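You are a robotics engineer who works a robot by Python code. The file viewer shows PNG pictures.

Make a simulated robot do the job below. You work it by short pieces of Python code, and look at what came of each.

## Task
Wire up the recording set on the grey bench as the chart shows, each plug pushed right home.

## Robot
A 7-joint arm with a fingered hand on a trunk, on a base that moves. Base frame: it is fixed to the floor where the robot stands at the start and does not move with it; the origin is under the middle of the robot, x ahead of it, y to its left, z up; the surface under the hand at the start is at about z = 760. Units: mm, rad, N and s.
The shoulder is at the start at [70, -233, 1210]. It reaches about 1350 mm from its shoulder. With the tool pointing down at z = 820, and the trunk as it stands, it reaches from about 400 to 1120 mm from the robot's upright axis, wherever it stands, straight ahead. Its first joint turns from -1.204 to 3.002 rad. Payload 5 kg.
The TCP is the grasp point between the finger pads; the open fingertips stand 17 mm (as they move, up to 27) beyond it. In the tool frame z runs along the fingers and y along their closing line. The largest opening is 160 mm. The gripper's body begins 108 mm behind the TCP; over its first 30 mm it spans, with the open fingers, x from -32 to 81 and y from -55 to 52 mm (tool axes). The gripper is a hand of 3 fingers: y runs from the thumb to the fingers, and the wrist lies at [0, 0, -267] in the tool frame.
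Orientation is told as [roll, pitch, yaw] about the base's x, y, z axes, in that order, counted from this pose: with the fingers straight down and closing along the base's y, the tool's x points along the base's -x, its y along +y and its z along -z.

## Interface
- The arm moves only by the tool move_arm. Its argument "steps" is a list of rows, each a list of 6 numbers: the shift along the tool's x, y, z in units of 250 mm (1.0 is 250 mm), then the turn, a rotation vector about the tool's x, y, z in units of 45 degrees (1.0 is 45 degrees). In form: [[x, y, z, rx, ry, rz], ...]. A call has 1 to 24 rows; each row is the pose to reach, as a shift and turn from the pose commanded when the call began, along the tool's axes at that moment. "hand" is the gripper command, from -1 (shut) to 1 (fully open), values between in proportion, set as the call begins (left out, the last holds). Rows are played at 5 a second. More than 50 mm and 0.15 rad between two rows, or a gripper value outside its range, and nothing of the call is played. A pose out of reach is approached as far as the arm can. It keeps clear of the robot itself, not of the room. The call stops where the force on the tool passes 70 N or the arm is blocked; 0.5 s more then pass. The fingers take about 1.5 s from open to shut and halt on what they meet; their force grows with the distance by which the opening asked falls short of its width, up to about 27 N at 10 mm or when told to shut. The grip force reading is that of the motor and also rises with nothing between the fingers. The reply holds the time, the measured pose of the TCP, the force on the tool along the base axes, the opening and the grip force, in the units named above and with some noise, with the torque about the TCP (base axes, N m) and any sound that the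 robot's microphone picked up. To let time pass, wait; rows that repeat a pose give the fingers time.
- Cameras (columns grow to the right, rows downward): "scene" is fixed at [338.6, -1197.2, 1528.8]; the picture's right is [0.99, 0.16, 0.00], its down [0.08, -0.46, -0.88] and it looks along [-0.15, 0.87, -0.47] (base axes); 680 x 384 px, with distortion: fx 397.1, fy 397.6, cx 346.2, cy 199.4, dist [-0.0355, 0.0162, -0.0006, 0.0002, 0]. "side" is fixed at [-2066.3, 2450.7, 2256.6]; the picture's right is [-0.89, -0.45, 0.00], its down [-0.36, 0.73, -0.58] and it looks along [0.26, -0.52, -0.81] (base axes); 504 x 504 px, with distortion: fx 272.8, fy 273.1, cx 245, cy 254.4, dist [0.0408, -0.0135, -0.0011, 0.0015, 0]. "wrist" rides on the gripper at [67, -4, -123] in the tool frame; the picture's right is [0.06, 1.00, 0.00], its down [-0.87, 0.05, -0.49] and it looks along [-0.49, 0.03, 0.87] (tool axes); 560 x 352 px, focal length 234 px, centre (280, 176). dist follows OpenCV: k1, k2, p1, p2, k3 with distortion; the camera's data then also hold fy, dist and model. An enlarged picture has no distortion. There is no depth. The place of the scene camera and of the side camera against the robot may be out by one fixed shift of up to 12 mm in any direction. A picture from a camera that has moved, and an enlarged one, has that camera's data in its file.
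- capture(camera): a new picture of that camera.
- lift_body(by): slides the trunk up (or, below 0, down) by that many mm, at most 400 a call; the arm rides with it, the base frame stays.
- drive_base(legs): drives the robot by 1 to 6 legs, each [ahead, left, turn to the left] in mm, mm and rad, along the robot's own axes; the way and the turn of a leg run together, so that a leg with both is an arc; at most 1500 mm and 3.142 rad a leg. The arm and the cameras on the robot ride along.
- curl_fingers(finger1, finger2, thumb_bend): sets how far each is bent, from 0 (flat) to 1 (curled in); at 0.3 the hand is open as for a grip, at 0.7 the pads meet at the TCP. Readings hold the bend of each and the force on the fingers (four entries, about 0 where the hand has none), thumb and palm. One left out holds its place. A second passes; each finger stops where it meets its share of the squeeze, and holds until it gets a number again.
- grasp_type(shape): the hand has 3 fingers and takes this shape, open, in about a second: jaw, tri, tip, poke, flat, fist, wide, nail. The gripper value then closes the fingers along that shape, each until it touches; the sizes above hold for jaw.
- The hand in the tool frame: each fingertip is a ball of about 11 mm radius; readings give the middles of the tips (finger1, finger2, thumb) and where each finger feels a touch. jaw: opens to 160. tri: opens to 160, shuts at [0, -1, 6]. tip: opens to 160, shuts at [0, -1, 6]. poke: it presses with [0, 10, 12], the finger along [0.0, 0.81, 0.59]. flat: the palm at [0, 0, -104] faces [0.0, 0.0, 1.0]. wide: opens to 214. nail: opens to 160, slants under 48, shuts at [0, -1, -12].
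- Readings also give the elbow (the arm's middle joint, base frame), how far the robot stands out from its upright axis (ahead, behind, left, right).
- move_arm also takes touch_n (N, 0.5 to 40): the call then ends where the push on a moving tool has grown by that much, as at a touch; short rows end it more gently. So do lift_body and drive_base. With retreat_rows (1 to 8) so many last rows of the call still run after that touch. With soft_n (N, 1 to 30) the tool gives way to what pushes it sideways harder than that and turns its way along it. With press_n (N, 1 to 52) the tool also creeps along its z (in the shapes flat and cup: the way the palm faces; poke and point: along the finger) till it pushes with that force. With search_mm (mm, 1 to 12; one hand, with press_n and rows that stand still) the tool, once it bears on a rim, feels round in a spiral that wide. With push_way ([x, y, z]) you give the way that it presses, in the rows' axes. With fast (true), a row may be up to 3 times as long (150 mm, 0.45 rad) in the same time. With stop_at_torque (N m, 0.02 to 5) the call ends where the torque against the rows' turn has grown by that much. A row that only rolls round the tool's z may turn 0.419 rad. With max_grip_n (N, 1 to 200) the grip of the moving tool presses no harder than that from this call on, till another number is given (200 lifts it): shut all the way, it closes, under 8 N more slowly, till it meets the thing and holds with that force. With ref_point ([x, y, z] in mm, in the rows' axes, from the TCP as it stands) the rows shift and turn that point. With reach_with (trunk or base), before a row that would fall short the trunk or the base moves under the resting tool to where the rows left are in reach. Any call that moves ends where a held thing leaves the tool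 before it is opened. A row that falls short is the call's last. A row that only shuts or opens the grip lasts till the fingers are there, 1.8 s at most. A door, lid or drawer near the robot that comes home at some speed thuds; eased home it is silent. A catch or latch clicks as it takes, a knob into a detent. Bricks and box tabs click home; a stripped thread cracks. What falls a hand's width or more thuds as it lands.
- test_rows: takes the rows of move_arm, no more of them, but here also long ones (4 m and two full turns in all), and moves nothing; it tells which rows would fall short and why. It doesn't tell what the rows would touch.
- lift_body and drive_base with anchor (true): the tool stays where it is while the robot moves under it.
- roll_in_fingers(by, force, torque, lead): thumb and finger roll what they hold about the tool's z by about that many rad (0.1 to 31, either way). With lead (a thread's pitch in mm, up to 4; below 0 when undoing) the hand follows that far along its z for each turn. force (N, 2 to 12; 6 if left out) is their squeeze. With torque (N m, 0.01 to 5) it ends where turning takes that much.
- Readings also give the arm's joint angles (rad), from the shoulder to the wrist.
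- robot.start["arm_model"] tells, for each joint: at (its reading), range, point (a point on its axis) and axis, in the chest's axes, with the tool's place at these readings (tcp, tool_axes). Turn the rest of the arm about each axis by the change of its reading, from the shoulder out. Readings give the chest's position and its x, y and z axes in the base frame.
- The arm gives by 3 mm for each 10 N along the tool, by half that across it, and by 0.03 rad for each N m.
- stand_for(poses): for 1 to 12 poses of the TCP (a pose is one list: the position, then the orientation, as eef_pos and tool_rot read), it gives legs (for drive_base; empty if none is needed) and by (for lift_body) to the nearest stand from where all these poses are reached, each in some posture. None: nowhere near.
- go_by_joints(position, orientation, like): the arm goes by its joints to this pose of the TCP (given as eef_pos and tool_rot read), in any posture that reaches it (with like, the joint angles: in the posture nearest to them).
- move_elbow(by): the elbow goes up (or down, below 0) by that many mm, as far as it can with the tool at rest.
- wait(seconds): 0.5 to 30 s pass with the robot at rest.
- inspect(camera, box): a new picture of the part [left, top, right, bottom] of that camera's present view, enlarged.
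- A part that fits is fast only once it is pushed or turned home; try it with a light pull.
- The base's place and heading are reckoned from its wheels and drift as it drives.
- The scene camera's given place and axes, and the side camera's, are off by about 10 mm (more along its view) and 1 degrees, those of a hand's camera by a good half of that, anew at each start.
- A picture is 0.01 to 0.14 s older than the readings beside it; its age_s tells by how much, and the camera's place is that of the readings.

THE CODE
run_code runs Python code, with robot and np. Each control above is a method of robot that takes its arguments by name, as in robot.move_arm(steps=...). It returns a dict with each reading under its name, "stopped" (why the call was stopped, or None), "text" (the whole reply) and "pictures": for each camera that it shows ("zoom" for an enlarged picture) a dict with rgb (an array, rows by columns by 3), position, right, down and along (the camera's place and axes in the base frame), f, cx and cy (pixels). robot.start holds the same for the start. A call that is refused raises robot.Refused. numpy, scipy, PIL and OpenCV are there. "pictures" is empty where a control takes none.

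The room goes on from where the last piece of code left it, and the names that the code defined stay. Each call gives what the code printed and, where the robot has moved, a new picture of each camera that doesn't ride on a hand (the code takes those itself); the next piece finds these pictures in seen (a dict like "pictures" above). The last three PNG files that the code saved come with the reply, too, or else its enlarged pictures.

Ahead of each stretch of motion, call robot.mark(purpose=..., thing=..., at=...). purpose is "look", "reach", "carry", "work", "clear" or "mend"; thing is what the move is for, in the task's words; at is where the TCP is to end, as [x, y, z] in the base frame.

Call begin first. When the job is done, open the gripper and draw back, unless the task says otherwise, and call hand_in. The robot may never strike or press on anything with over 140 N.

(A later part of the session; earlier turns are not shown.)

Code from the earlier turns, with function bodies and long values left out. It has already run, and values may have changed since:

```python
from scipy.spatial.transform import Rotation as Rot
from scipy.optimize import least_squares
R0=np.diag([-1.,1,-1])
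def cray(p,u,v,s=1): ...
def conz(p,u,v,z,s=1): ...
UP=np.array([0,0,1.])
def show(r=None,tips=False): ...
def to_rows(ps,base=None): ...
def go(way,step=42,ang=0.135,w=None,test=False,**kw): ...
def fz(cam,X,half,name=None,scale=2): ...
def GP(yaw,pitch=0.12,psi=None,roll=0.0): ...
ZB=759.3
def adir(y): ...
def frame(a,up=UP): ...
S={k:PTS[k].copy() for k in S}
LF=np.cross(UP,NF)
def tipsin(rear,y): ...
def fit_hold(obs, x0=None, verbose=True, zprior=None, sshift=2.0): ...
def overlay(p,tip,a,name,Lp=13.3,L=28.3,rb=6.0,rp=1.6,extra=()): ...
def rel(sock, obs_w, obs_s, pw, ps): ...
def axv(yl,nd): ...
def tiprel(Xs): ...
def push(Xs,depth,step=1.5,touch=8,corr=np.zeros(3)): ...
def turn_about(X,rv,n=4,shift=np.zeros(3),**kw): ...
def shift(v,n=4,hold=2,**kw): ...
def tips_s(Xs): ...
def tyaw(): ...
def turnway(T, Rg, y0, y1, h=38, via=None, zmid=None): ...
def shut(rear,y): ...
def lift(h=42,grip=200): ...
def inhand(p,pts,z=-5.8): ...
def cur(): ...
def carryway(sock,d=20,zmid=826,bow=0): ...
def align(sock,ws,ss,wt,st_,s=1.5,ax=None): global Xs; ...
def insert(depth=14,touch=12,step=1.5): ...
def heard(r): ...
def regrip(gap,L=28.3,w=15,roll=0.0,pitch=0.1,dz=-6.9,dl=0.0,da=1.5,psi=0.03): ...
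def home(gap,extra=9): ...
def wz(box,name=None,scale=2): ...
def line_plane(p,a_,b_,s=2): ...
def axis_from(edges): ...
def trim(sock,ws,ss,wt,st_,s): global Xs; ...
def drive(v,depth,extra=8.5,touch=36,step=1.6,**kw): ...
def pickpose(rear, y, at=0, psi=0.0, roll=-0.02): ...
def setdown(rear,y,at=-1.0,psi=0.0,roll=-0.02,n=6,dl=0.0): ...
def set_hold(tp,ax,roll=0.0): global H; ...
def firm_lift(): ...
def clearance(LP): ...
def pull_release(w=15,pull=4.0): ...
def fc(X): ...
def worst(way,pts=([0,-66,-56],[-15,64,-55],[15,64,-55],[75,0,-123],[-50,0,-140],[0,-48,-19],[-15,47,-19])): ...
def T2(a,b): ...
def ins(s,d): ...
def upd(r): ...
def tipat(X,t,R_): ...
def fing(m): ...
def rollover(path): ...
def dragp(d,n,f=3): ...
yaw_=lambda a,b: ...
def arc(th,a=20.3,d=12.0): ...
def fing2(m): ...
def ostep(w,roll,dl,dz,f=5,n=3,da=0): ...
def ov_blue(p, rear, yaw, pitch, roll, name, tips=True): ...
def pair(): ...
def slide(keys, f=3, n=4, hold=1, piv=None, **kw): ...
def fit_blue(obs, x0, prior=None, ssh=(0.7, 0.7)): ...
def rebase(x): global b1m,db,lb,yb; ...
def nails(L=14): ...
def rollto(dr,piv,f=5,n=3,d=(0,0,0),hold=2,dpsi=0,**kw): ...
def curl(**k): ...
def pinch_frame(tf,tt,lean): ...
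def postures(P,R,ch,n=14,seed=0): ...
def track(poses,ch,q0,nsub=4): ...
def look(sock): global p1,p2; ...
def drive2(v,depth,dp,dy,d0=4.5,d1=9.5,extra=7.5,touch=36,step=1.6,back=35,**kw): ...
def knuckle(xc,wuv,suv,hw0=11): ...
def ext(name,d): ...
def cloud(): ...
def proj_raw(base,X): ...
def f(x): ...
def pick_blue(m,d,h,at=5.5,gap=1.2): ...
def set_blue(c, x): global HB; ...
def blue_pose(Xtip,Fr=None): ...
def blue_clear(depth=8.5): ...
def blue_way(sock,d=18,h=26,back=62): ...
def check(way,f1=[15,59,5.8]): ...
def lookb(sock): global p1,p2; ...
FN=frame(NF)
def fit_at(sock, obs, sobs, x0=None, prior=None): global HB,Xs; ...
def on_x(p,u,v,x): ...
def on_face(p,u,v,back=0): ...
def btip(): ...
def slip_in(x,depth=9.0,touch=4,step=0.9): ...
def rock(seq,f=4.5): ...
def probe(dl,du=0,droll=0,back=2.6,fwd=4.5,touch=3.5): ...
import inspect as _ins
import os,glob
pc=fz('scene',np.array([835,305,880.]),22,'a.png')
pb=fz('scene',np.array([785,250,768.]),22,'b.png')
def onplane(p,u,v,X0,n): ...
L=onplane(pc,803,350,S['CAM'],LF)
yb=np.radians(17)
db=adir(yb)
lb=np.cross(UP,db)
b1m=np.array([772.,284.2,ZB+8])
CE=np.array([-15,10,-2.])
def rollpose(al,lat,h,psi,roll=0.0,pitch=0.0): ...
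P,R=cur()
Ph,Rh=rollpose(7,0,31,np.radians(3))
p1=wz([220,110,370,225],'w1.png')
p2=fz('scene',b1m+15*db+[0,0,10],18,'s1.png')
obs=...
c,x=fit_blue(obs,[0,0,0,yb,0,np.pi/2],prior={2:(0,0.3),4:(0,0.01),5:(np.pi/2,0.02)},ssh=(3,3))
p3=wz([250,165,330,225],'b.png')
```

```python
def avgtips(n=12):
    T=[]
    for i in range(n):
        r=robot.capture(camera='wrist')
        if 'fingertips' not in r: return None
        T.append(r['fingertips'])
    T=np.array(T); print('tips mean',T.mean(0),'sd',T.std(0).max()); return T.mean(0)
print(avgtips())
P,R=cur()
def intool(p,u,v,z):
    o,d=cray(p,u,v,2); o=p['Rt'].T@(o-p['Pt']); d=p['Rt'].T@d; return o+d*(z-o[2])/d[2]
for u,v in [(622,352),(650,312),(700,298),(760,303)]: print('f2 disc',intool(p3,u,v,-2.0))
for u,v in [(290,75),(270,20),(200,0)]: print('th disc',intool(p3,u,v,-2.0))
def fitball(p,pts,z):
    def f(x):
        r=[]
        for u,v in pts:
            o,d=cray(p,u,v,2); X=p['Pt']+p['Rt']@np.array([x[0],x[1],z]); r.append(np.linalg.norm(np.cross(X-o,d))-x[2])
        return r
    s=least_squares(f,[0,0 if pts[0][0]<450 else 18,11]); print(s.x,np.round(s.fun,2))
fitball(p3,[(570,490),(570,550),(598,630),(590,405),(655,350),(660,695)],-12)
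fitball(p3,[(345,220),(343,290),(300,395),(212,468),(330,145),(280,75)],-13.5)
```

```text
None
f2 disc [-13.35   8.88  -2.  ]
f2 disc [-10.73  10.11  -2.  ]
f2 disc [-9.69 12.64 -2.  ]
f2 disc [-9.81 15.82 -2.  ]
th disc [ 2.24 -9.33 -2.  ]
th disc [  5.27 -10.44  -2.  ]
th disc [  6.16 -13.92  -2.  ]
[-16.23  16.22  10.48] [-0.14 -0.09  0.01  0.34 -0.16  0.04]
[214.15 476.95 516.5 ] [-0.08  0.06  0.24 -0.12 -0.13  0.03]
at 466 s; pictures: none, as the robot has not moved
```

```python
CE=np.array([-15.5,8.5,-2.])
P0_,R0_=rollpose(7.7,-1,17.8,np.radians(3))
go([(P0_,R0_)],step=8)
robot.mark(purpose='work',thing='blue plug: tip it flat between the fingertips',at=list(rollpose(7.7,20,4,np.radians(11))[0]))
def pressrows(ps,f,**kw):
    R=cur()[1]; r=upd(robot.move_arm(steps=to_rows(ps),press_n=f,push_way=[float(v) for v in R.T@-UP],**kw)); show(); edge(); return r
def edge():
    P,R=cur(); v=frame(db).T@(P+R@CE-[b1m[0],b1m[1],ZB]); print('nail edge (along,left,h)',v); fing2(np.array([b1m[0],b1m[1],ZB])); return v
P,R=cur(); pressrows([(P,R)]*4,2.0)
p1=wz([220,110,370,225],'w1.png')
```

```text
t 467.2 pos [766.5, 257.8, 776.2] rot [-0.002, 0.0, 0.344] F [0.1, 0.2, 1.2] T [0.01, -0.03, 0.01] w 13.7 grip 0.0 stop None
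   q [1.665, 0.815, -2.208, 0.641, -1.255, 0.482, -0.463] tips [[15.3, 18.4, -11.5], [-15.3, 17.0, -11.9], [0.1, -19.2, -13.7]] ff [0.0, 1.7, 0.0, 0.0, 0.1, 0.0]
t 468.2 pos [766.6, 257.6, 776.1] rot [-0.002, 0.0, 0.346] F [-0.7, 0.7, 3.4] T [0.05, -0.04, -0.03] w 14.3 grip 0.0 stop None
   q [1.665, 0.815, -2.208, 0.641, -1.255, 0.48, -0.463] tips [[15.3, 18.4, -11.5], [-15.3, 17.0, -11.9], [0.1, -19.2, -13.7]] ff [0.0, 2.8, 0.0, 0.0, 0.1, 0.0]
nail edge (along,left,h) [ 7.27 -1.48 19.  ]
tips (along,left,h) [array([-23.97,   6.97,  28.46]), array([ 6.66,  7.03, 28.88]), array([ -6.99, -29.86,  30.77])] touch [None, array([ 7.28,  2.63, 18.49]), None]
at 468 s; pictures: scene, side, w1.png
```

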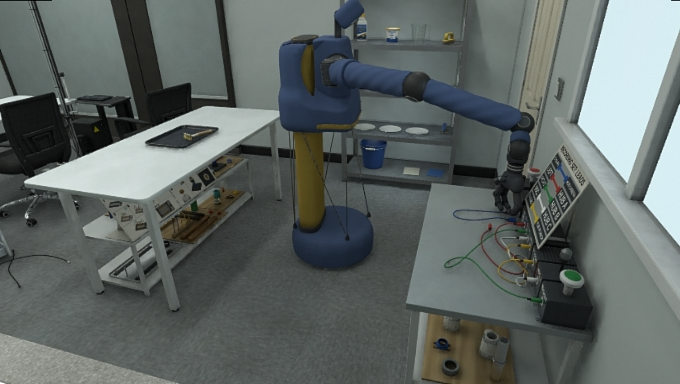

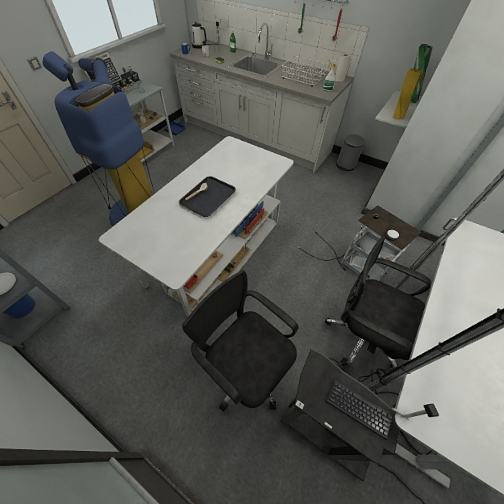

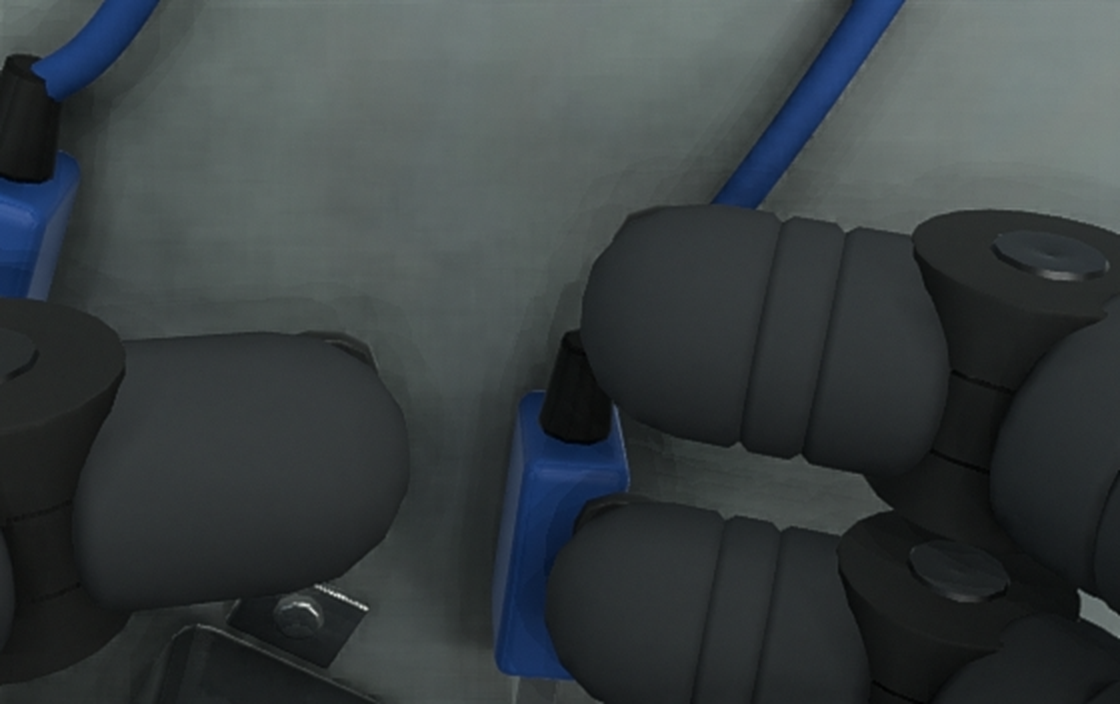

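```python
v0=edge(); 
def arc(a0,a1,n,psi0,psi1,rad=16.9,ph=-19.0,inside=0.0):
    P,R=cur(); X0=P+R@CE; f=lambda a:np.array([rad*np.sin(np.radians(ph+a)),rad*np.cos(np.radians(ph+a))]); ps=[]
    for s in np.arange(1,n+1)/n:
        d=f(a0+(a1-a0)*s)-f(a0); ps.append(tipat(X0+(d[0]-inside*s)*lb+[0,0,d[1]],CE,Rot.from_euler('z',np.radians(psi1-psi0)*s).as_matrix()@R))
    return ps
pressrows(arc(0,45,7,3,8),2.0)
p1=wz([220,110,370,225],'w1.png')
p2=fz('scene',b1m+15*db+[0,0,10],18,'s1.png')
```

```text
nail edge (along,left,h) [ 7.27 -1.48 19.  ]
tips (along,left,h) [array([-23.97,   6.97,  28.46]), array([ 6.66,  7.03, 28.88]), array([ -6.99, -29.86,  30.77])] touch [None, array([ 7.28,  2.63, 18.49]), None]
t 470.1 pos [763.7, 268.7, 774.3] rot [0.0, 0.0, 0.434] F [0.3, 0.1, 0.7] T [0.0, 0.04, 0.01] w 14.3 grip 0.1 stop None
   q [1.686, 0.838, -2.206, 0.712, -1.244, 0.456, -0.508] tips [[15.3, 18.4, -11.5], [-15.0, 16.7, -11.5], [0.1, -19.2, -13.7]] ff [0.0, 0.0, 0.0, 0.0, 0.0, 0.0]
nail edge (along,left,h) [ 6.75 11.14 17.78]
tips (along,left,h) [array([-25.11,  16.79,  27.26]), array([ 5.14, 19.21, 27.27]), array([ -4.96, -18.41,  29.5 ])] touch []
at 470 s; pictures: scene, side, w1.png, s1.png
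```

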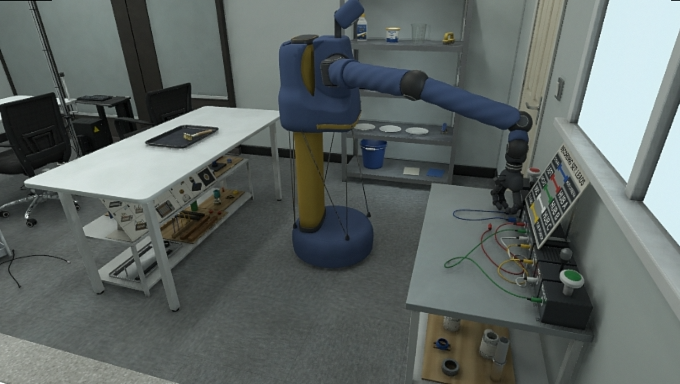

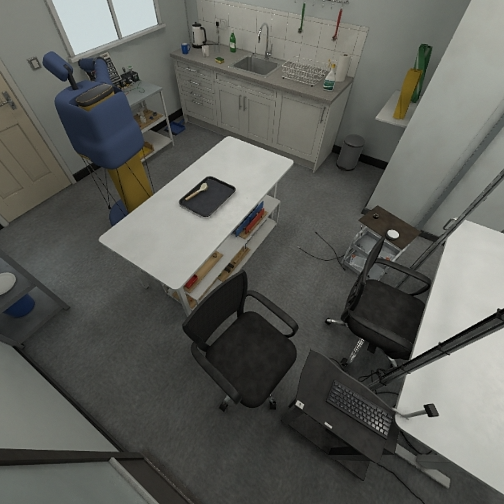

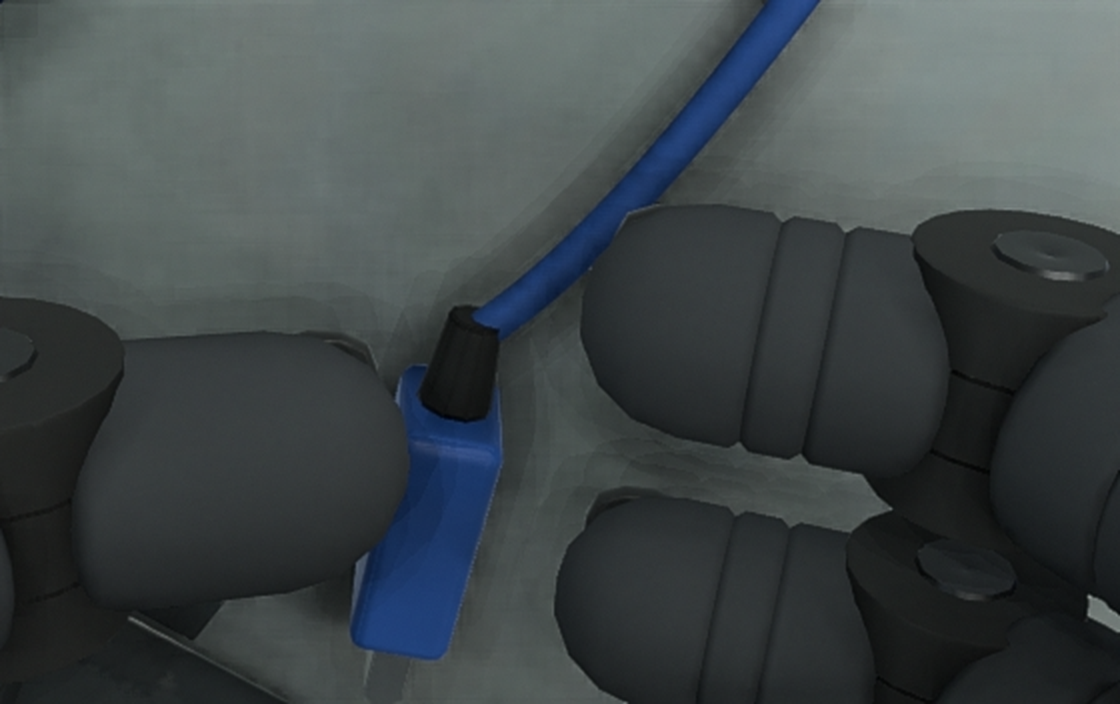

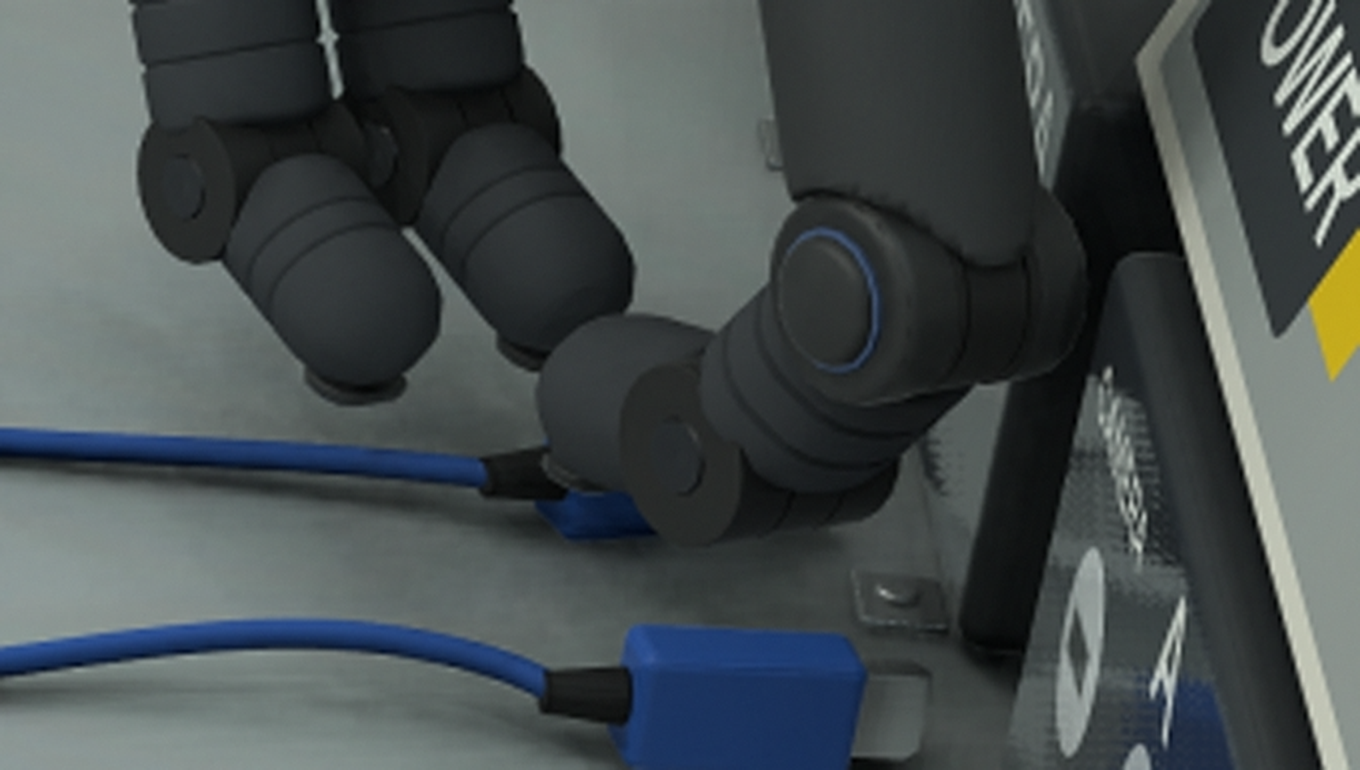

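```python
TE=np.array([0,-9.2,-2.])
def thpose(al,lat,h,psi,roll=0.0,pitch=0.0):
    R=GP(yb,pitch,psi=np.radians(psi),roll=roll); X=b1m+al*db+lat*lb; X[2]=ZB+h; return tipat(X,TE,R)
def play(ps,**kw):
    r=upd(robot.move_arm(steps=to_rows(ps),**kw)); show(); P,R=cur(); print('thumb edge',frame(db).T@(P+R@TE-[b1m[0],b1m[1],ZB])); edge(); return r
ps=[thpose(*k) for k in [(-1,-9,17,6),(3,-8.5,15.5,4),(6,-7,14.5,2),(6,-5,14.5,2),(6,-2.5,15.4,2),(6,0,16.2,2),(6,2.5,16.9,2),(6,5,17.2,2),(6,7.5,17.1,2),(6,10,16.5,2),(6,12,15.5,2),(6,13.7,14.3,2),(6,15,13.2,2)]]
play(ps,touch_n=5)
p1=wz([220,110,370,225],'w1.png')
p2=fz('scene',b1m+15*db+[0,0,10],18,'s1.png')
```

```text
t 473.2 pos [769.6, 296.1, 769.1] rot [-0.003, 0.0, 0.337] F [-0.9, 0.9, 0.0] T [0.0, -0.01, 0.02] w 14.4 grip 0.0 stop None
   q [1.679, 0.845, -2.15, 0.771, -1.257, 0.394, -0.368] tips [[15.3, 18.4, -11.5], [-15.0, 16.7, -11.5], [0.1, -19.2, -13.7]] ff [0.1, 0.0, 0.1, 0.0, 0.2, 0.1]
thumb edge [ 6.44 15.92 13.04]
nail edge (along,left,h) [21.24 34.21 13.  ]
tips (along,left,h) [array([-9.93, 42.93, 22.47]), array([20.42, 42.41, 22.48]), array([ 6.72,  5.95, 24.76])] touch []
at 473 s; pictures: scene, side, w1.png, s1.png
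```

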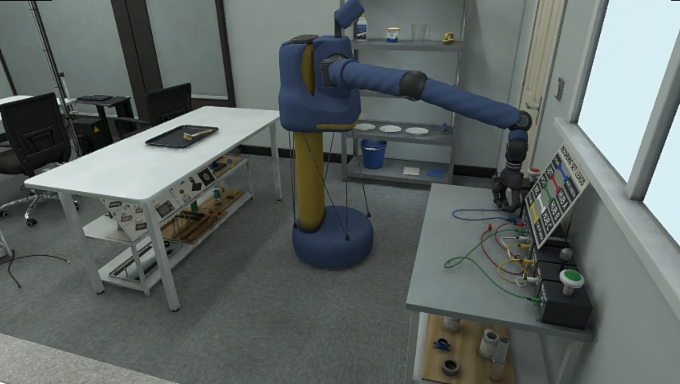

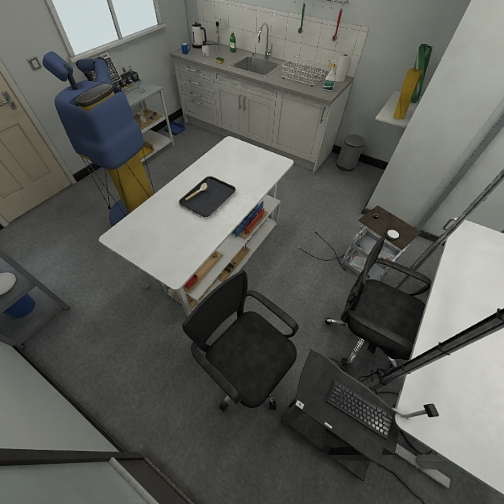

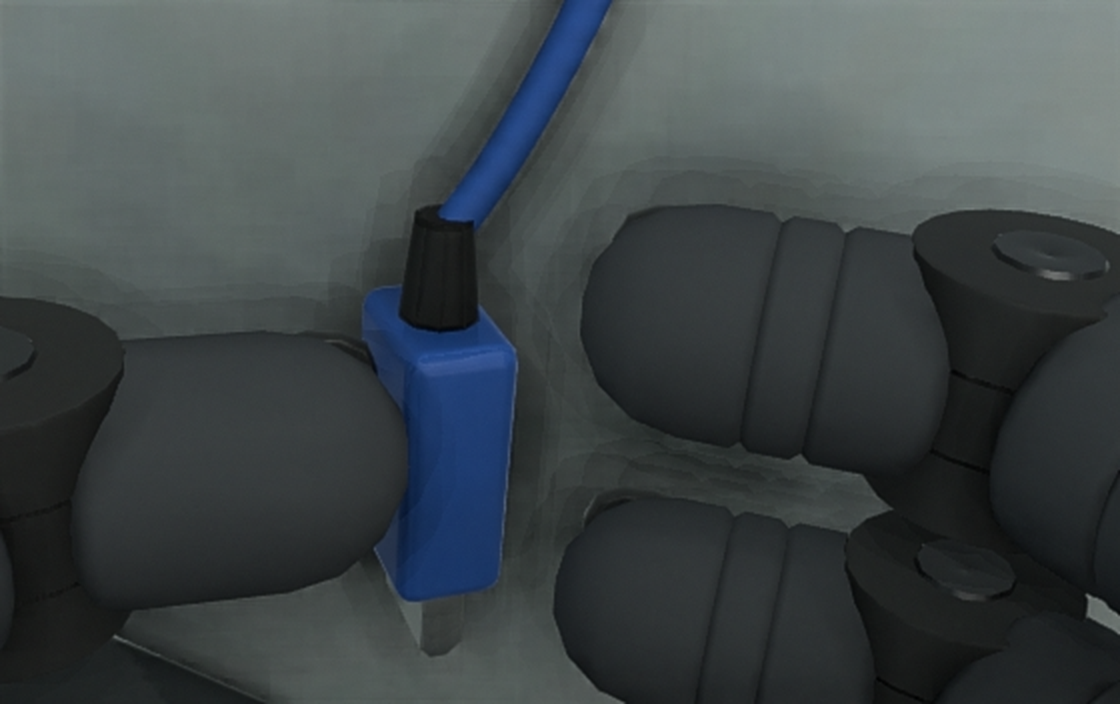

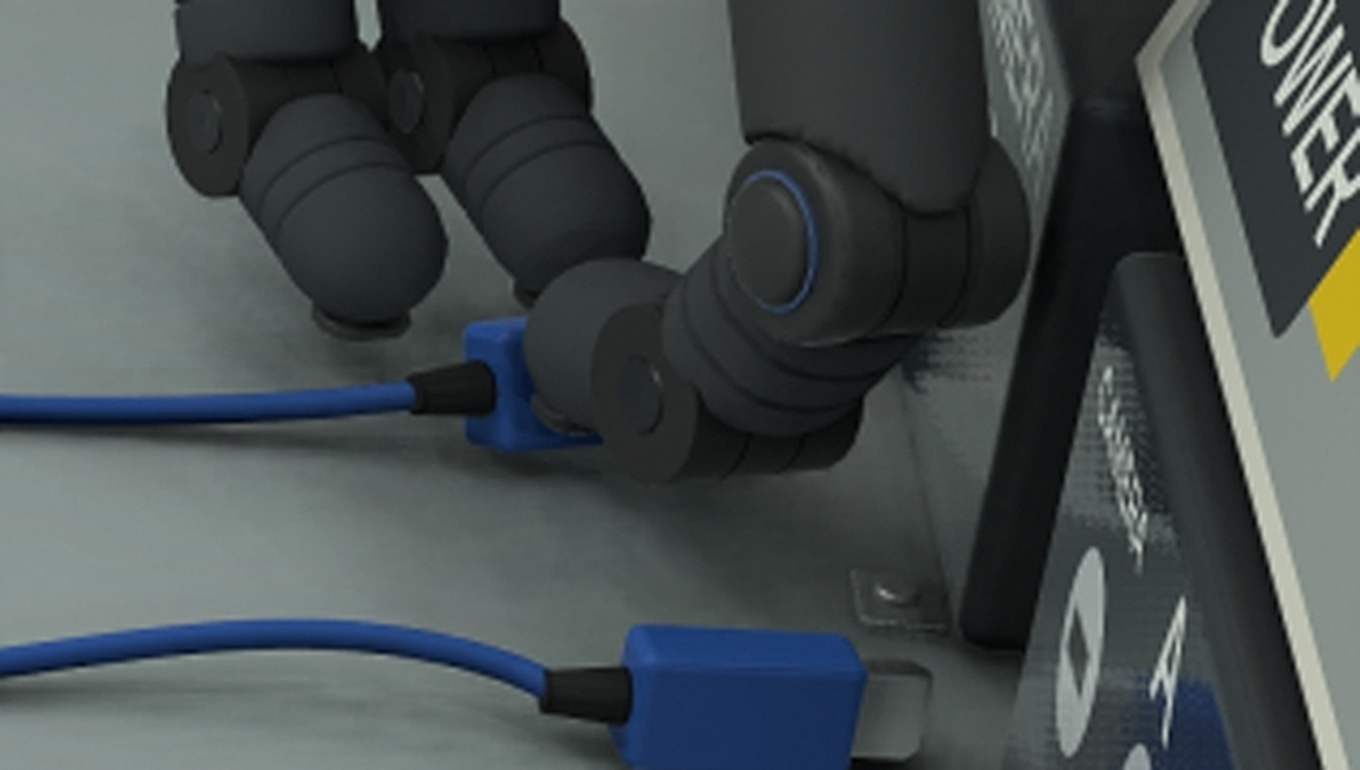

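```python
obs=[(p1,466,368,(0.4,7.6,0)),(p1,402,597,(27,7.5,4.6)),(p1,496,585,(27,7.5,-4.6)),(p1,438,652,(36,5.5,0)),(p1,444,216,(-9.7,0,0)),(p1,440,308,(0,0,0)),(p1,418,372,(0.4,7.6,4.6)),(p1,514,358,(0.4,7.6,-4.6)),(p1,366,296,(0.4,-7.6,4.6)),
     (p2,412,394,(-9.7,0,0)),(p2,482,389,(0,0,0)),(p2,508,449,(0.4,-7.6,4.6)),(p2,469,438,(0.4,-7.6,-4.6)),(p2,468,325,(0.4,7.6,-4.6))]
c,x=fit_blue(obs,[0,20,1,yb,0,1.2],ssh=(1.5,1.5),prior={6:(-1.3,0.5),7:(-0.4,0.5)})
ov_blue(p1,c,x[3],x[4],x[5],'a.png')
p3=wz([245,140,325,200],'b.png')
Fp_=(Rot.from_euler('z',x[3])*Rot.from_euler('y',x[4])*Rot.from_euler('x',x[5])).as_matrix()
for q in [(0,8,5),(0,8,-5),(0,-8,5),(0,-8,-5),(27.5,8,5),(27.5,-8,-5)]: print(q,frame(db).T@(c+Fp_@np.array(q,float)-[b1m[0],b1m[1],ZB]))
```

```text
rear [-0.98 20.01  2.35] yaw,pitch,roll [19.32  0.02 69.66] shift [-1.25 -0.05] res [-0.02 -1.63  0.68  0.39 -1.02 -0.16 -0.16 -0.59  0.08  1.74 -0.25  2.17  0.09 -1.35 -0.33 -0.79  0.7  -0.31  1.39 -0.08  0.34 -0.55 -0.42 -0.43
 -0.41  0.03 -0.75  0.39 -0.83 -0.04  0.11  0.69]
(0, 8, 5) [-0.9  18.1  19.59]
(0, 8, -5) [-1.26 27.47 16.12]
(0, -8, 5) [-0.69 12.54  4.59]
(0, -8, -5) [-1.05 21.91  1.11]
(27.5, 8, 5) [26.58 19.16 19.58]
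(27.5, -8, -5) [26.43 22.97  1.11]
at 473 s; pictures: a.png, b.png
```

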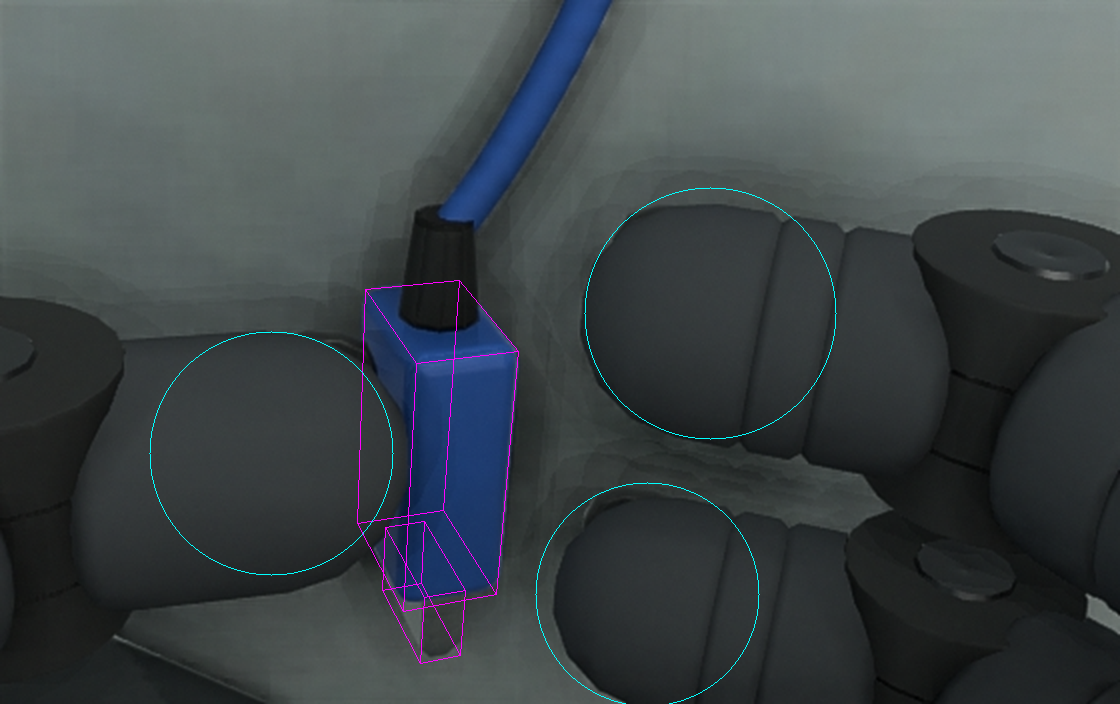

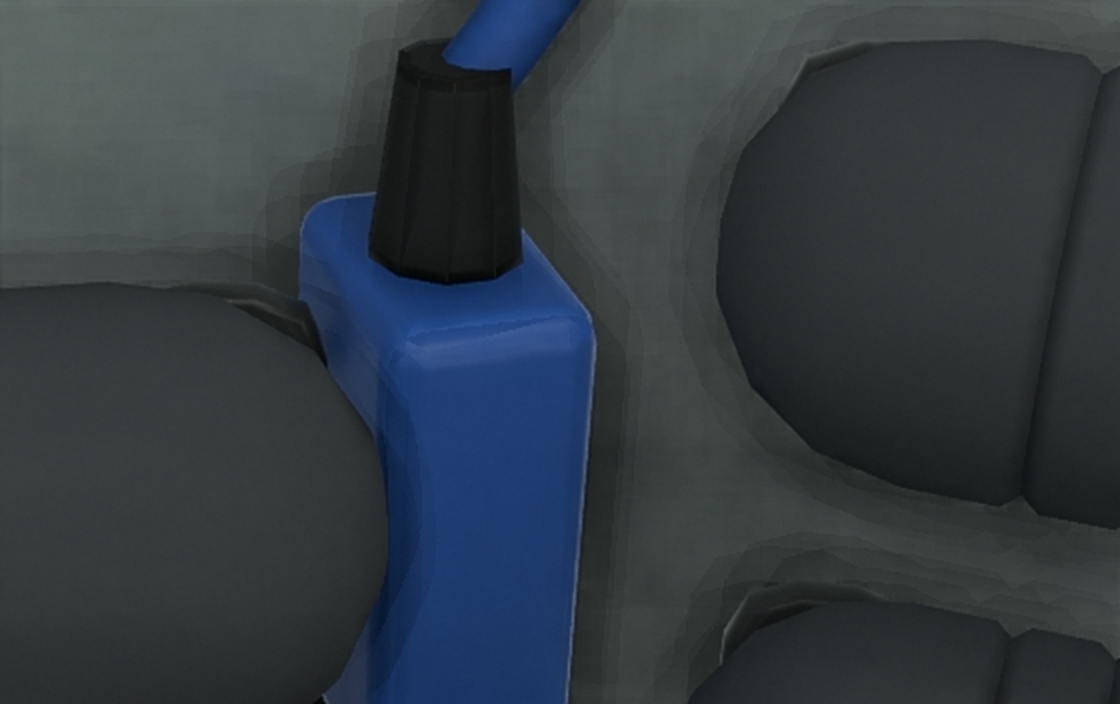

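```python
import time
def digit(c,r,side,beta):
    # side +1: left digit (inward = -y). returns capsules (a,b,radius,kind)
    u=np.stack([-side*np.cos(beta),-np.sin(beta)],-1); n=np.stack([side*np.sin(beta),-np.cos(beta)],-1); s=r/10.4
    return [(c,c-27*u,r,0),(c+s*(-4.3*u+9.4*n),c+s*(8.7*u+9.4*n),0.7,1)]
def sim2d(traj,par,T,dt=2e-4,a0=0.0,y0=0.0,log=10):
    # traj(t)-> (y,z of f2's ball centre, roll, centre distance, press); everything vectorised over N cases
    N=len(par['mb']); Z=np.zeros(N); th=Z-a0; q=np.stack([Z+y0,5*np.abs(np.sin(th))+8*np.abs(np.cos(th))],-1)
    cor=np.array([[5,8],[-5,8],[-5,-8],[5,-8.]]); K=12.; st={}; dz=Z.copy(); Fz=Z.copy(); out=[]; off=np.zeros((N,2))
    ct=0.03; cr=ct*60
    def contact(key,Xc,nrm,pen,mu,vown):
        # Xc point, nrm pushes the plug, vown: the other body's step
        r=Xc-q; vp=dq+dth[:,None]*np.stack([-r[:,1],r[:,0]],-1)-vown; t=np.stack([-nrm[:,1],nrm[:,0]],-1)
        fn=K*np.maximum(pen,0); s=np.clip(st.get(key,Z)-K*(vp*t).sum(1),-mu*fn,mu*fn); st[key]=s
        f=fn[:,None]*nrm+s[:,None]*t; return f,r[:,0]*f[:,1]-r[:,1]*f[:,0]
    dq=np.zeros((N,2)); dth=Z.copy(); prev=None; n=int(T/dt); lag=None
    for i in range(n+1):
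        y,z,roll,D,pr=[Z+v for v in traj(i*dt)]
        dz+=np.where(pr>0,par['g']*(Fz-pr),0)*dt
        c2=np.stack([y,z+dz],-1)+off; ct_=c2+np.stack([-D*np.cos(roll)-par['dzt']*np.sin(roll),-D*np.sin(roll)+par['dzt']*np.cos(roll)],-1)
        v2,vt=(0*c2,0*c2) if prev is None else (c2-prev[0],ct_-prev[1]); prev=(c2,ct_)
        caps=[(k,v2) for k in digit(c2,10.4,1,par['beta']+roll)]+[(k,vt) for k in digit(ct_,11.5,-1,par['beta']-roll)]
        c,s=np.cos(th),np.sin(th); ex=np.stack([c,s],-1); ez=np.stack([-s,c],-1); C=[q+a*ex+b*ez for a,b in cor]
        F=np.stack([-par['kl']*(q[:,0]-y0)*0-par['drag']*np.tanh(dq[:,0]/dt/2),-par['W']],-1); M=-par['k']*th; Fh=np.zeros((N,2))
        for j in range(4):
            f,m=contact(('b',j),C[j],np.tile([0,1.],(N,1)),-C[j][:,1],par['mb'],0); F+=f; M+=m
        for k,((a,b,r,kind),v) in enumerate(caps):
            mu=par['mn'] if kind else par['mp']; ab=b-a
            for j in range(4):
                t=np.clip(((C[j]-a)*ab).sum(1)/(ab*ab).sum(1),0,1); d=C[j]-a-t[:,None]*ab; L=np.linalg.norm(d,axis=1)+1e-9
                f,m=contact((k,j),C[j],d/L[:,None],r-L,mu,v); F+=f; M+=m; Fh-=f
            e=b if kind else a; l=np.stack([((e-q)*ex).sum(1),((e-q)*ez).sum(1)],-1); ox=np.abs(l[:,0])-5; oz=np.abs(l[:,1])-8
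            fx=ox>oz; ok=np.where(fx,oz<0,ox<0); nr=-np.where(fx[:,None],np.sign(l[:,:1])*ex,np.sign(l[:,1:])*ez)
            f,m=contact((k,'e'),e+nr*r,nr,np.where(ok,r-np.maximum(ox,oz),-1),mu,v); F+=f; M+=m; Fh-=f
        dq=F/(K*6); dth=M/(K*6*90)
        dq=dq*par['rate'][:,None]; dth=dth*par['rate']
        q=q+dq; th=th+dth; off+=0.05*(Fh/np.array([6.,3.])-off); Fz=Fh[:,1]
        if i%(n//log)==0: out.append(np.stack([np.degrees(-th),q[:,0],q[:,1],c2[:,0],c2[:,1],Fz],-1))
    return np.array(out)
rng=np.random.default_rng(0); N=240
def params(N,beta=0.24,dzt=1.9):
    W=rng.uniform(0.03,0.15,N); return dict(mb=rng.uniform(0.3,1.0,N),mn=rng.uniform(0.25,0.8,N),mp=rng.uniform(0.7,1.3,N),W=W,k=W*8*rng.uniform(1.1,6,N)/1.57,kl=0*W,drag=0*W,g=rng.uniform(0.5,2,N),beta=0*W+beta,dzt=0*W+dzt,rate=0*W+1)
def keys(K_):
    K_=np.array(K_,float); return lambda t:[np.interp(t,K_[:,0],K_[:,j]) for j in range(1,6)]
par=params(N); par['drag']=par['W']*rng.uniform(0,0.4,N)
# the push just made: thumb edge (lat,CEh) -> f2 centre = lat+26.3, CEh+8.4
k=[(i*0.2,l+26.3,h+8.4,0,35,0) for i,(l,h) in enumerate([(-7,14.5),(-5,14.5),(-2.5,15.4),(0,16.2),(2.5,16.9),(5,17.2),(7.5,17.1),(10,16.5),(12,15.5),(13.7,14.3),(15.9,13),(15.9,13)])]
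t0=time.time(); o=sim2d(keys(k),par,2.2,dt=2.2/9000); print(time.time()-t0)
fin=o[-1]; print(np.histogram(fin[:,0],bins=[-10,10,15,25,35,50,70,100]))
ok=(abs(fin[:,0]-20)<6); print(ok.sum(),{k_:np.percentile(v[ok],[5,50,95]).round(2) for k_,v in par.items() if k_ in('mb','mn','mp','W','k')},np.percentile((par['k']*1.57/par['W']/8)[ok],[5,50,95]))
print(o[:,np.where(ok)[0][0]].round(1))
```

```text
41.52126598358154
(array([  3,   0,   0,   0,   0,   2, 235]), array([-10,  10,  15,  25,  35,  50,  70, 100]))
Traceback (most recent call last):
  File "code226", line 50, in <module>
    ok=(abs(fin[:,0]-20)<6); print(ok.sum(),{k_:np.percentile(v[ok],[5,50,95]).round(2) for k_,v in par.items() if k_ in('mb','mn','mp','W','k')},np.percentile((par['k']*1.57/par['W']/8)[ok],[5,50,95]))
                                                ~~~~~~~~~~~~~^^^^^^^^^^^^^^^^^
IndexError: index -1 is out of bounds for axis 0 with size 0
at 473 s; pictures: none, as the robot has not moved
```

```python
src=_ins.getsource(sim2d)
src=src.replace("fn=K*np.maximum(pen,0); s=np.clip(st.get(key,Z)-K*(vp*t).sum(1),-mu*fn,mu*fn); st[key]=s",
 "fn=np.where(pen>0,np.maximum(K*pen-CD*(vp*nrm).sum(1),0),0); vt_=(vp*t).sum(1); s=np.clip(st.get(key,Z)-K*vt_,-mu*fn,mu*fn); st[key]=s; s=np.clip(s-CD*vt_,-mu*fn,mu*fn)")
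src=src.replace("ct=0.03; cr=ct*60","MM=3e-5; II=MM*60; CD=0.006/dt")
src=src.replace("dq=F/(K*6); dth=M/(K*6*90)","dq=dq*(1-3*dt)+F/MM*dt*dt; dth=dth+(M-par['k']*par['tau']*dth/dt*0)/II*dt*dt; dth=dth/(1+par['k']*par['tau']*dt/II)")
src=src.replace("dq=dq*par['rate'][:,None]; dth=dth*par['rate']","pass").replace("off+=0.05*","off+=0.02*")
exec(src)
def params(N,beta=0.24,dzt=1.9):
    W=rng.uniform(0.03,0.15,N); return dict(mb=rng.uniform(0.25,1.0,N),mn=rng.uniform(0.25,0.9,N),mp=rng.uniform(0.7,1.4,N),W=W,k=W*8*np.exp(rng.uniform(0.1,2.3,N))/1.57,kl=0*W,drag=W*rng.uniform(0,0.3,N),g=rng.uniform(0.5,2,N),beta=0*W+beta,dzt=0*W+dzt,tau=rng.uniform(0.02,0.2,N))
N=400; par=params(N)
t0=time.time(); o=sim2d(keys(k),par,2.4,dt=3e-4); print(time.time()-t0)
fin=o[-1]; print(np.histogram(fin[:,0],bins=[-10,10,15,25,35,50,70,100]))
ok=(abs(fin[:,0]-20)<5); print(ok.sum(),{k_:np.percentile(v[ok],[5,50,95]).round(2) for k_,v in par.items() if k_ in('mb','mn','mp','W','k')},np.percentile((par['k']*1.57/par['W']/8)[ok],[5,50,95]))
print(o[:,np.where(ok)[0][0]].round(1))
```

```text
59.62244772911072
(array([103,   0,   4,   0,   0,  19, 274]), array([-10,  10,  15,  25,  35,  50,  70, 100]))
4 {'mb': array([0.55, 0.57, 0.61]), 'mn': array([0.33, 0.4 , 0.5 ]), 'mp': array([0.9 , 1.  , 1.08]), 'W': array([0.05, 0.07, 0.13]), 'k': array([1.93, 2.26, 3.56])} [5.51 6.79 7.25]
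[[-0.   0.   8.  19.3 22.9  0. ]
 [-0.   0.   8.  21.8 23.1  0. ]
 [ 4.8  1.9  8.4 24.8 24.1 -0. ]
 [ 8.2  4.6  8.6 27.8 25.  -0. ]
 [ 9.9  7.3  8.7 30.8 25.5 -0. ]
 [11.9 10.2  8.8 33.8 25.5  0.1]
 [12.  13.2  8.9 36.7 24.7  0.1]
 [ 9.7 15.9  8.7 39.  23.4  0.1]
 [19.7 18.3  9.2 41.3 22.1  0.5]
 [19.8 19.6  9.2 42.2 21.4  0.1]
 [19.8 19.6  9.2 42.2 21.4  0.1]]
at 473 s; pictures: none, as the robot has not moved
```

```python
print(os.cpu_count())
def post(N,**kw):
    p=params(N,**kw); p['mb']=rng.uniform(0.48,0.66,N); p['mn']=rng.uniform(0.25,0.65,N); p['k']=p['W']*8*np.exp(rng.uniform(1.5,2.7,N))/1.57; p['k']=np.minimum(p['k'],6); return p
import itertools
des=list(itertools.product([0.3,1.8],[0.0,0.12,0.24],[0,1])); M_=30; N=len(des)*M_
par=post(N); c0,ro,var=[np.repeat([d[i] for d in des],M_) for i in range(3)]
pr=4.5+rng.uniform(-1,1,N); e0=rng.uniform(-0.6,0.6,N)
def tipoff(roll,beta=0.24):
    b=beta+roll; return -(8.7*np.cos(b)-9.4*np.sin(b)), -(8.7*np.sin(b)+9.4*np.cos(b)+0.7)
oy,oz=tipoff(ro); tt=[0,0.3,0.6,0.9,1.2,1.45,1.7,1.95,2.3]
dy=[0,0,4,8,11,13.5,16,18.5,18.5]; dzs=np.array([[0,0,0,-0.4,-1.2,-2.4,-3.8,-5,-5],[0,0,0,0,-0.2,-0.6,-1.2,-2,-2]])
def tr(t):
    dz_=np.where(var==0,np.interp(t,tt,dzs[0]),np.interp(t,tt,dzs[1]))
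    return c0+e0-oy+np.interp(t,tt,dy),16-oz-pr/3*min(1,t/0.1)+dz_,ro,25.6,pr*(t>0.15)
t0=time.time(); o=sim2d(tr,par,2.5,dt=3e-4); print(time.time()-t0)
fin=o[-1]
for i,d in enumerate(des):
    f=fin[i*M_:(i+1)*M_]; g=f[:,0]>80; mn=par['mn'][i*M_:(i+1)*M_]
    print(d,'flat',g.mean().round(2),'mn of failures',np.sort(mn[~g]).round(2)[[0,-1]] if (~g).any() else '', 'centre',np.percentile(f[g,1],[10,90]).round(1) if g.any() else '')
```

```text
2
58.44955801963806
(0.3, 0.0, 0) flat 0.7 mn of failures [0.34 0.62] centre [ 9.7 10.8]
(0.3, 0.0, 1) flat 0.2 mn of failures [0.25 0.65] centre [ 9.7 11. ]
(0.3, 0.12, 0) flat 0.7 mn of failures [0.29 0.57] centre [ 9.7 10.9]
(0.3, 0.12, 1) flat 0.2 mn of failures [0.26 0.65] centre [10.4 11.1]
(0.3, 0.24, 0) flat 0.3 mn of failures [0.26 0.65] centre [10.3 11.5]
(0.3, 0.24, 1) flat 0.07 mn of failures [0.29 0.64] centre [10.5 11.7]
(1.8, 0.0, 0) flat 0.9 mn of failures [0.33 0.57] centre [ 9.9 11.4]
(1.8, 0.0, 1) flat 0.43 mn of failures [0.35 0.64] centre [10.6 12.2]
(1.8, 0.12, 0) flat 0.93 mn of failures [0.6  0.64] centre [10.7 11.8]
(1.8, 0.12, 1) flat 0.57 mn of failures [0.38 0.63] centre [11.  12.4]
(1.8, 0.24, 0) flat 0.73 mn of failures [0.53 0.63] centre [11.5 12.6]
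(1.8, 0.24, 1) flat 0.7 mn of failures [0.37 0.56] centre [11.5 12.4]
at 473 s; pictures: none, as the robot has not moved
```

```python
des=list(itertools.product([1.0,2.2],[0.0,0.1],[0,1,2])); M_=30; N=len(des)*M_
par=post(N); c0,ro,var=[np.repeat([d[i] for d in des],M_) for i in range(3)]
pr=5+rng.uniform(-1,1,N); e0=rng.uniform(-0.6,0.6,N); oy,oz=tipoff(ro)
tt=[0,0.3,0.6,0.9,1.1,1.3,1.5,1.7,2.0]
dys=np.array([[0,0,3.5,7,9,11,13,15,16],[0,0,3.5,7,9,10.5,12,13,13.5],[0,0,3.5,7,9.5,12,14.5,16.5,18]]); dzs=np.array([[0,0,0,-0.5,-1.3,-2.4,-3.8,-5,-5.5],[0,0,0,-0.6,-1.6,-3,-4.4,-5.5,-5.5],[0,0,-0.2,-0.8,-1.8,-3.2,-4.6,-5.8,-6]])
def tr(t):
    dz_=np.array([np.interp(t,tt,d) for d in dzs])[var]; dy_=np.array([np.interp(t,tt,d) for d in dys])[var]
    return c0+e0-oy+dy_,16-oz-pr/3*min(1,t/0.1)+dz_,ro,25.6,pr*(t>0.15)
t0=time.time(); o=sim2d(tr,par,2.4,dt=3e-4,log=12); print(time.time()-t0)
fin=o[-1]
for i,d in enumerate(des):
    f=fin[i*M_:(i+1)*M_]; g=f[:,0]>80; mn=par['mn'][i*M_:(i+1)*M_]
    print(d,'flat',g.mean().round(2),'fail mn',np.sort(mn[~g]).round(2), 'f2 tip rel centre',np.percentile((f[:,3]+oy[i*M_]-f[:,1])[g],[10,90]).round(1) if g.any() else '','maxF',o[:,i*M_:(i+1)*M_,5].max().round(1))
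print(o[:,7*M_].round(1))
```

```text
40.747671365737915
(1.0, 0.0, 0) flat 0.33 fail mn [0.25 0.26 0.31 0.32 0.33 0.34 0.37 0.38 0.39 0.47 0.5  0.51 0.55 0.55 0.56 0.58 0.58 0.58 0.62 0.65] f2 tip rel centre [8.2 9.4] maxF 6.9
(1.0, 0.0, 1) flat 0.07 fail mn [0.25 0.26 0.26 0.27 0.29 0.32 0.32 0.33 0.34 0.38 0.38 0.39 0.41 0.43 0.43 0.43 0.44 0.44 0.47 0.52 0.54 0.59 0.59 0.6  0.61 0.61 0.63 0.63] f2 tip rel centre [8.2 8.2] maxF 8.2
(1.0, 0.0, 2) flat 1.0 fail mn [] f2 tip rel centre [8.8 9.9] maxF 6.6
(1.0, 0.1, 0) flat 0.2 fail mn [0.27 0.27 0.3  0.31 0.32 0.36 0.39 0.39 0.4  0.4  0.42 0.42 0.45 0.47 0.51 0.53 0.58 0.6  0.62 0.62 0.63 0.64 0.64 0.65] f2 tip rel centre [8.1 8.5] maxF 6.8
(1.0, 0.1, 1) flat 0.0 fail mn [0.28 0.28 0.29 0.31 0.33 0.33 0.33 0.35 0.38 0.39 0.39 0.4  0.42 0.42 0.44 0.44 0.5  0.51 0.52 0.53 0.54 0.55 0.56 0.56 0.59 0.59 0.59 0.6  0.63
 0.64] f2 tip rel centre  maxF 7.2
(1.0, 0.1, 2) flat 0.9 fail mn [0.57 0.61 0.62] f2 tip rel centre [8.2 9.6] maxF 6.9
(2.2, 0.0, 0) flat 0.73 fail mn [0.28 0.47 0.47 0.49 0.52 0.59 0.62 0.64] f2 tip rel centre [8.3 9.7] maxF 6.1
(2.2, 0.0, 1) flat 0.1 fail mn [0.25 0.25 0.26 0.28 0.28 0.31 0.32 0.34 0.37 0.38 0.38 0.42 0.45 0.45 0.45 0.48 0.52 0.52 0.54 0.56 0.56 0.59 0.61 0.63 0.63 0.64 0.65] f2 tip rel centre [8.1 8.4] maxF 6.7
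(2.2, 0.0, 2) flat 1.0 fail mn [] f2 tip rel centre [ 9.3 10.7] maxF 6.2
(2.2, 0.1, 0) flat 0.27 fail mn [0.25 0.26 0.26 0.27 0.28 0.28 0.39 0.39 0.48 0.49 0.5  0.5  0.51 0.52 0.54 0.55 0.57 0.57 0.57 0.59 0.64 0.65] f2 tip rel centre [8.  9.3] maxF 7.4
(2.2, 0.1, 1) flat 0.0 fail mn [0.26 0.32 0.32 0.32 0.33 0.34 0.36 0.39 0.4  0.42 0.42 0.42 0.43 0.46 0.48 0.48 0.51 0.51 0.52 0.53 0.54 0.55 0.58 0.59 0.59 0.6  0.61 0.63 0.64
 0.64] f2 tip rel centre  maxF 7.4
(2.2, 0.1, 2) flat 0.97 fail mn [0.5] f2 tip rel centre [ 8.6 10.2] maxF 7.1
[[ 0.   0.   8.   8.  27.9  0. ]
 [ 0.2  0.   7.9  8.  27.5  3.2]
 [ 3.5  0.5  8.   9.1 27.5  3.6]
 [12.3  1.8  8.5 11.5 27.6  4. ]
 [21.2  3.2  8.9 13.9 27.3  4.4]
 [29.9  4.5  9.  16.2 26.7  4.6]
 [37.6  5.7  8.9 18.1 25.8  5.2]
 [50.8  4.5  8.8 19.2 23.2  1.8]
 [61.9  6.1  7.9 20.5 22.2  3.4]
 [68.   7.   7.3 21.2 21.8  3.9]
 [70.9  7.3  7.  21.5 21.7  3.7]
 [71.   7.3  7.  21.6 21.6  3.9]
 [71.   7.4  7.  21.6 21.6  4. ]]
at 473 s; pictures: none, as the robot has not moved
```

```python
des=list(itertools.product([0.0,-0.1],[31.5,33.0],[0,1])); M_=30; N=len(des)*M_
par=post(N); ro2,D2,var=[np.repeat([d[i] for d in des],M_) for i in range(3)]
pr=5+rng.uniform(-1,1,N); e0=rng.uniform(-0.8,0.8,N); eD=rng.uniform(-1,1,N); oy,oz=tipoff(0.0)
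tt=[0,0.3,0.6,0.9,1.1,1.3,1.5,1.7,2.0]
dy=[0,0,3.5,7,9.5,12,14.5,16.8,19]; dzz=[0,0,-0.2,-0.8,-1.8,-3.2,-4.6,-5.8,-6]
ramp=lambda t,a,b:np.clip((t-a)/(b-a),0,1)
def tr(t):
    D=25.6+eD+(D2-25.6)*ramp(t,2.2,2.3)+(35.3-D2)*ramp(t,3.5,3.6)+3.2*ramp(t,4.1,4.2)
    y=1.5+e0-oy+np.interp(t,tt,dy)+(D-25.6-eD)/2-np.where(var==0,6.5,8)*ramp(t,2.3,3.0)
    return y,16-oz-pr/3*min(1,t/0.1)+np.interp(t,tt,dzz)-3*ramp(t,2.7,3.2)-2*ramp(t,3.5,3.7)-2*ramp(t,4.1,4.3),ro2*ramp(t,2.2,2.6),D,pr*(t>0.15)
t0=time.time(); o=sim2d(tr,par,4.8,dt=3e-4,log=24); print(time.time()-t0)
for i,d in enumerate(des):
    s=slice(i*M_,(i+1)*M_); print(d,'pinned',(o[10,s,0]>80).mean().round(2),'wedged',(o[17,s,0]>75).mean().round(2),'end',(o[-1,s,0]>75).mean().round(2),'angle',np.percentile(o[-1,s,0],[10,50,90]).round(0),'z',np.percentile(o[-1,s,4],[10,50,90]).round(1))
print(o[:,0].round(1))
```

```text
88.7063992023468
(0.0, 31.5, 0) pinned 1.0 wedged 0.03 end 0.03 angle [-0.  0. 17.] z [ 4.3  9.  12.8]
(0.0, 31.5, 1) pinned 1.0 wedged 0.07 end 0.2 angle [-0.  0. 87.] z [ 2.2  8.3 13.3]
(0.0, 33.0, 0) pinned 1.0 wedged 0.03 end 0.1 angle [-0.  0. 47.] z [ 2.3  8.2 16.1]
(0.0, 33.0, 1) pinned 1.0 wedged 0.07 end 0.07 angle [-0.  0. 13.] z [-3.1  6.5 15.2]
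(-0.1, 31.5, 0) pinned 1.0 wedged 0.0 end 0.0 angle [ 0.  8. 25.] z [ 1.6 10.4 14. ]
(-0.1, 31.5, 1) pinned 1.0 wedged 0.0 end 0.0 angle [-0.  0. 18.] z [ 2.   6.  12.3]
(-0.1, 33.0, 0) pinned 1.0 wedged 0.0 end 0.0 angle [-0.  8. 23.] z [-4.   8.7 12.7]
(-0.1, 33.0, 1) pinned 1.0 wedged 0.0 end 0.0 angle [-0.  0. 17.] z [-4.9  3.6 10.5]
[[ 0.   0.   8.   7.  27.9  0. ]
 [ 0.1  0.   7.9  7.  27.5  3. ]
 [ 1.8  0.3  7.9  8.  27.5  3.3]
 [ 9.8  1.5  8.4 10.4 27.6  4.2]
 [18.1  2.7  8.8 12.8 27.4  4.7]
 [27.   4.1  9.  15.4 26.9  5. ]
 [36.8  5.6  9.  18.  25.8  5.1]
 [48.   5.5  9.  20.4 23.5  0.6]
 [66.2  8.2  7.6 22.5 22.   2.3]
 [79.1  9.8  6.2 24.5 21.4  2.8]
 [87.4 10.7  5.2 26.  21.   2.3]
 [87.8 10.7  5.1 26.  20.9  2.6]
 [71.2  8.9  7.  28.  21.2  3.7]
 [61.1  7.6  8.  26.  21.1  3.4]
 [51.3  6.2  8.6 24.1 20.4  3.4]
 [38.4  5.7  9.2 22.6 18.7  2.3]
 [38.9  5.7  9.  22.6 18.3  4.8]
 [38.9  5.7  9.  22.6 18.3  4.6]
 [52.7  6.9  8.8 24.3 16.1  0.7]
 [59.2  6.8  8.3 24.4 14.6  0.6]
 [60.1  6.8  8.2 24.4 14.4  1. ]
 [50.1  5.8  9.  25.8 12.8  0. ]
 [16.9  3.2  9.1 25.9 11.3  0. ]
 [ 8.1  3.2  8.6 25.9 10.9 -0. ]
 [ 5.5  3.3  8.4 25.9 10.5 -0. ]]
at 473 s; pictures: none, as the robot has not moved
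```

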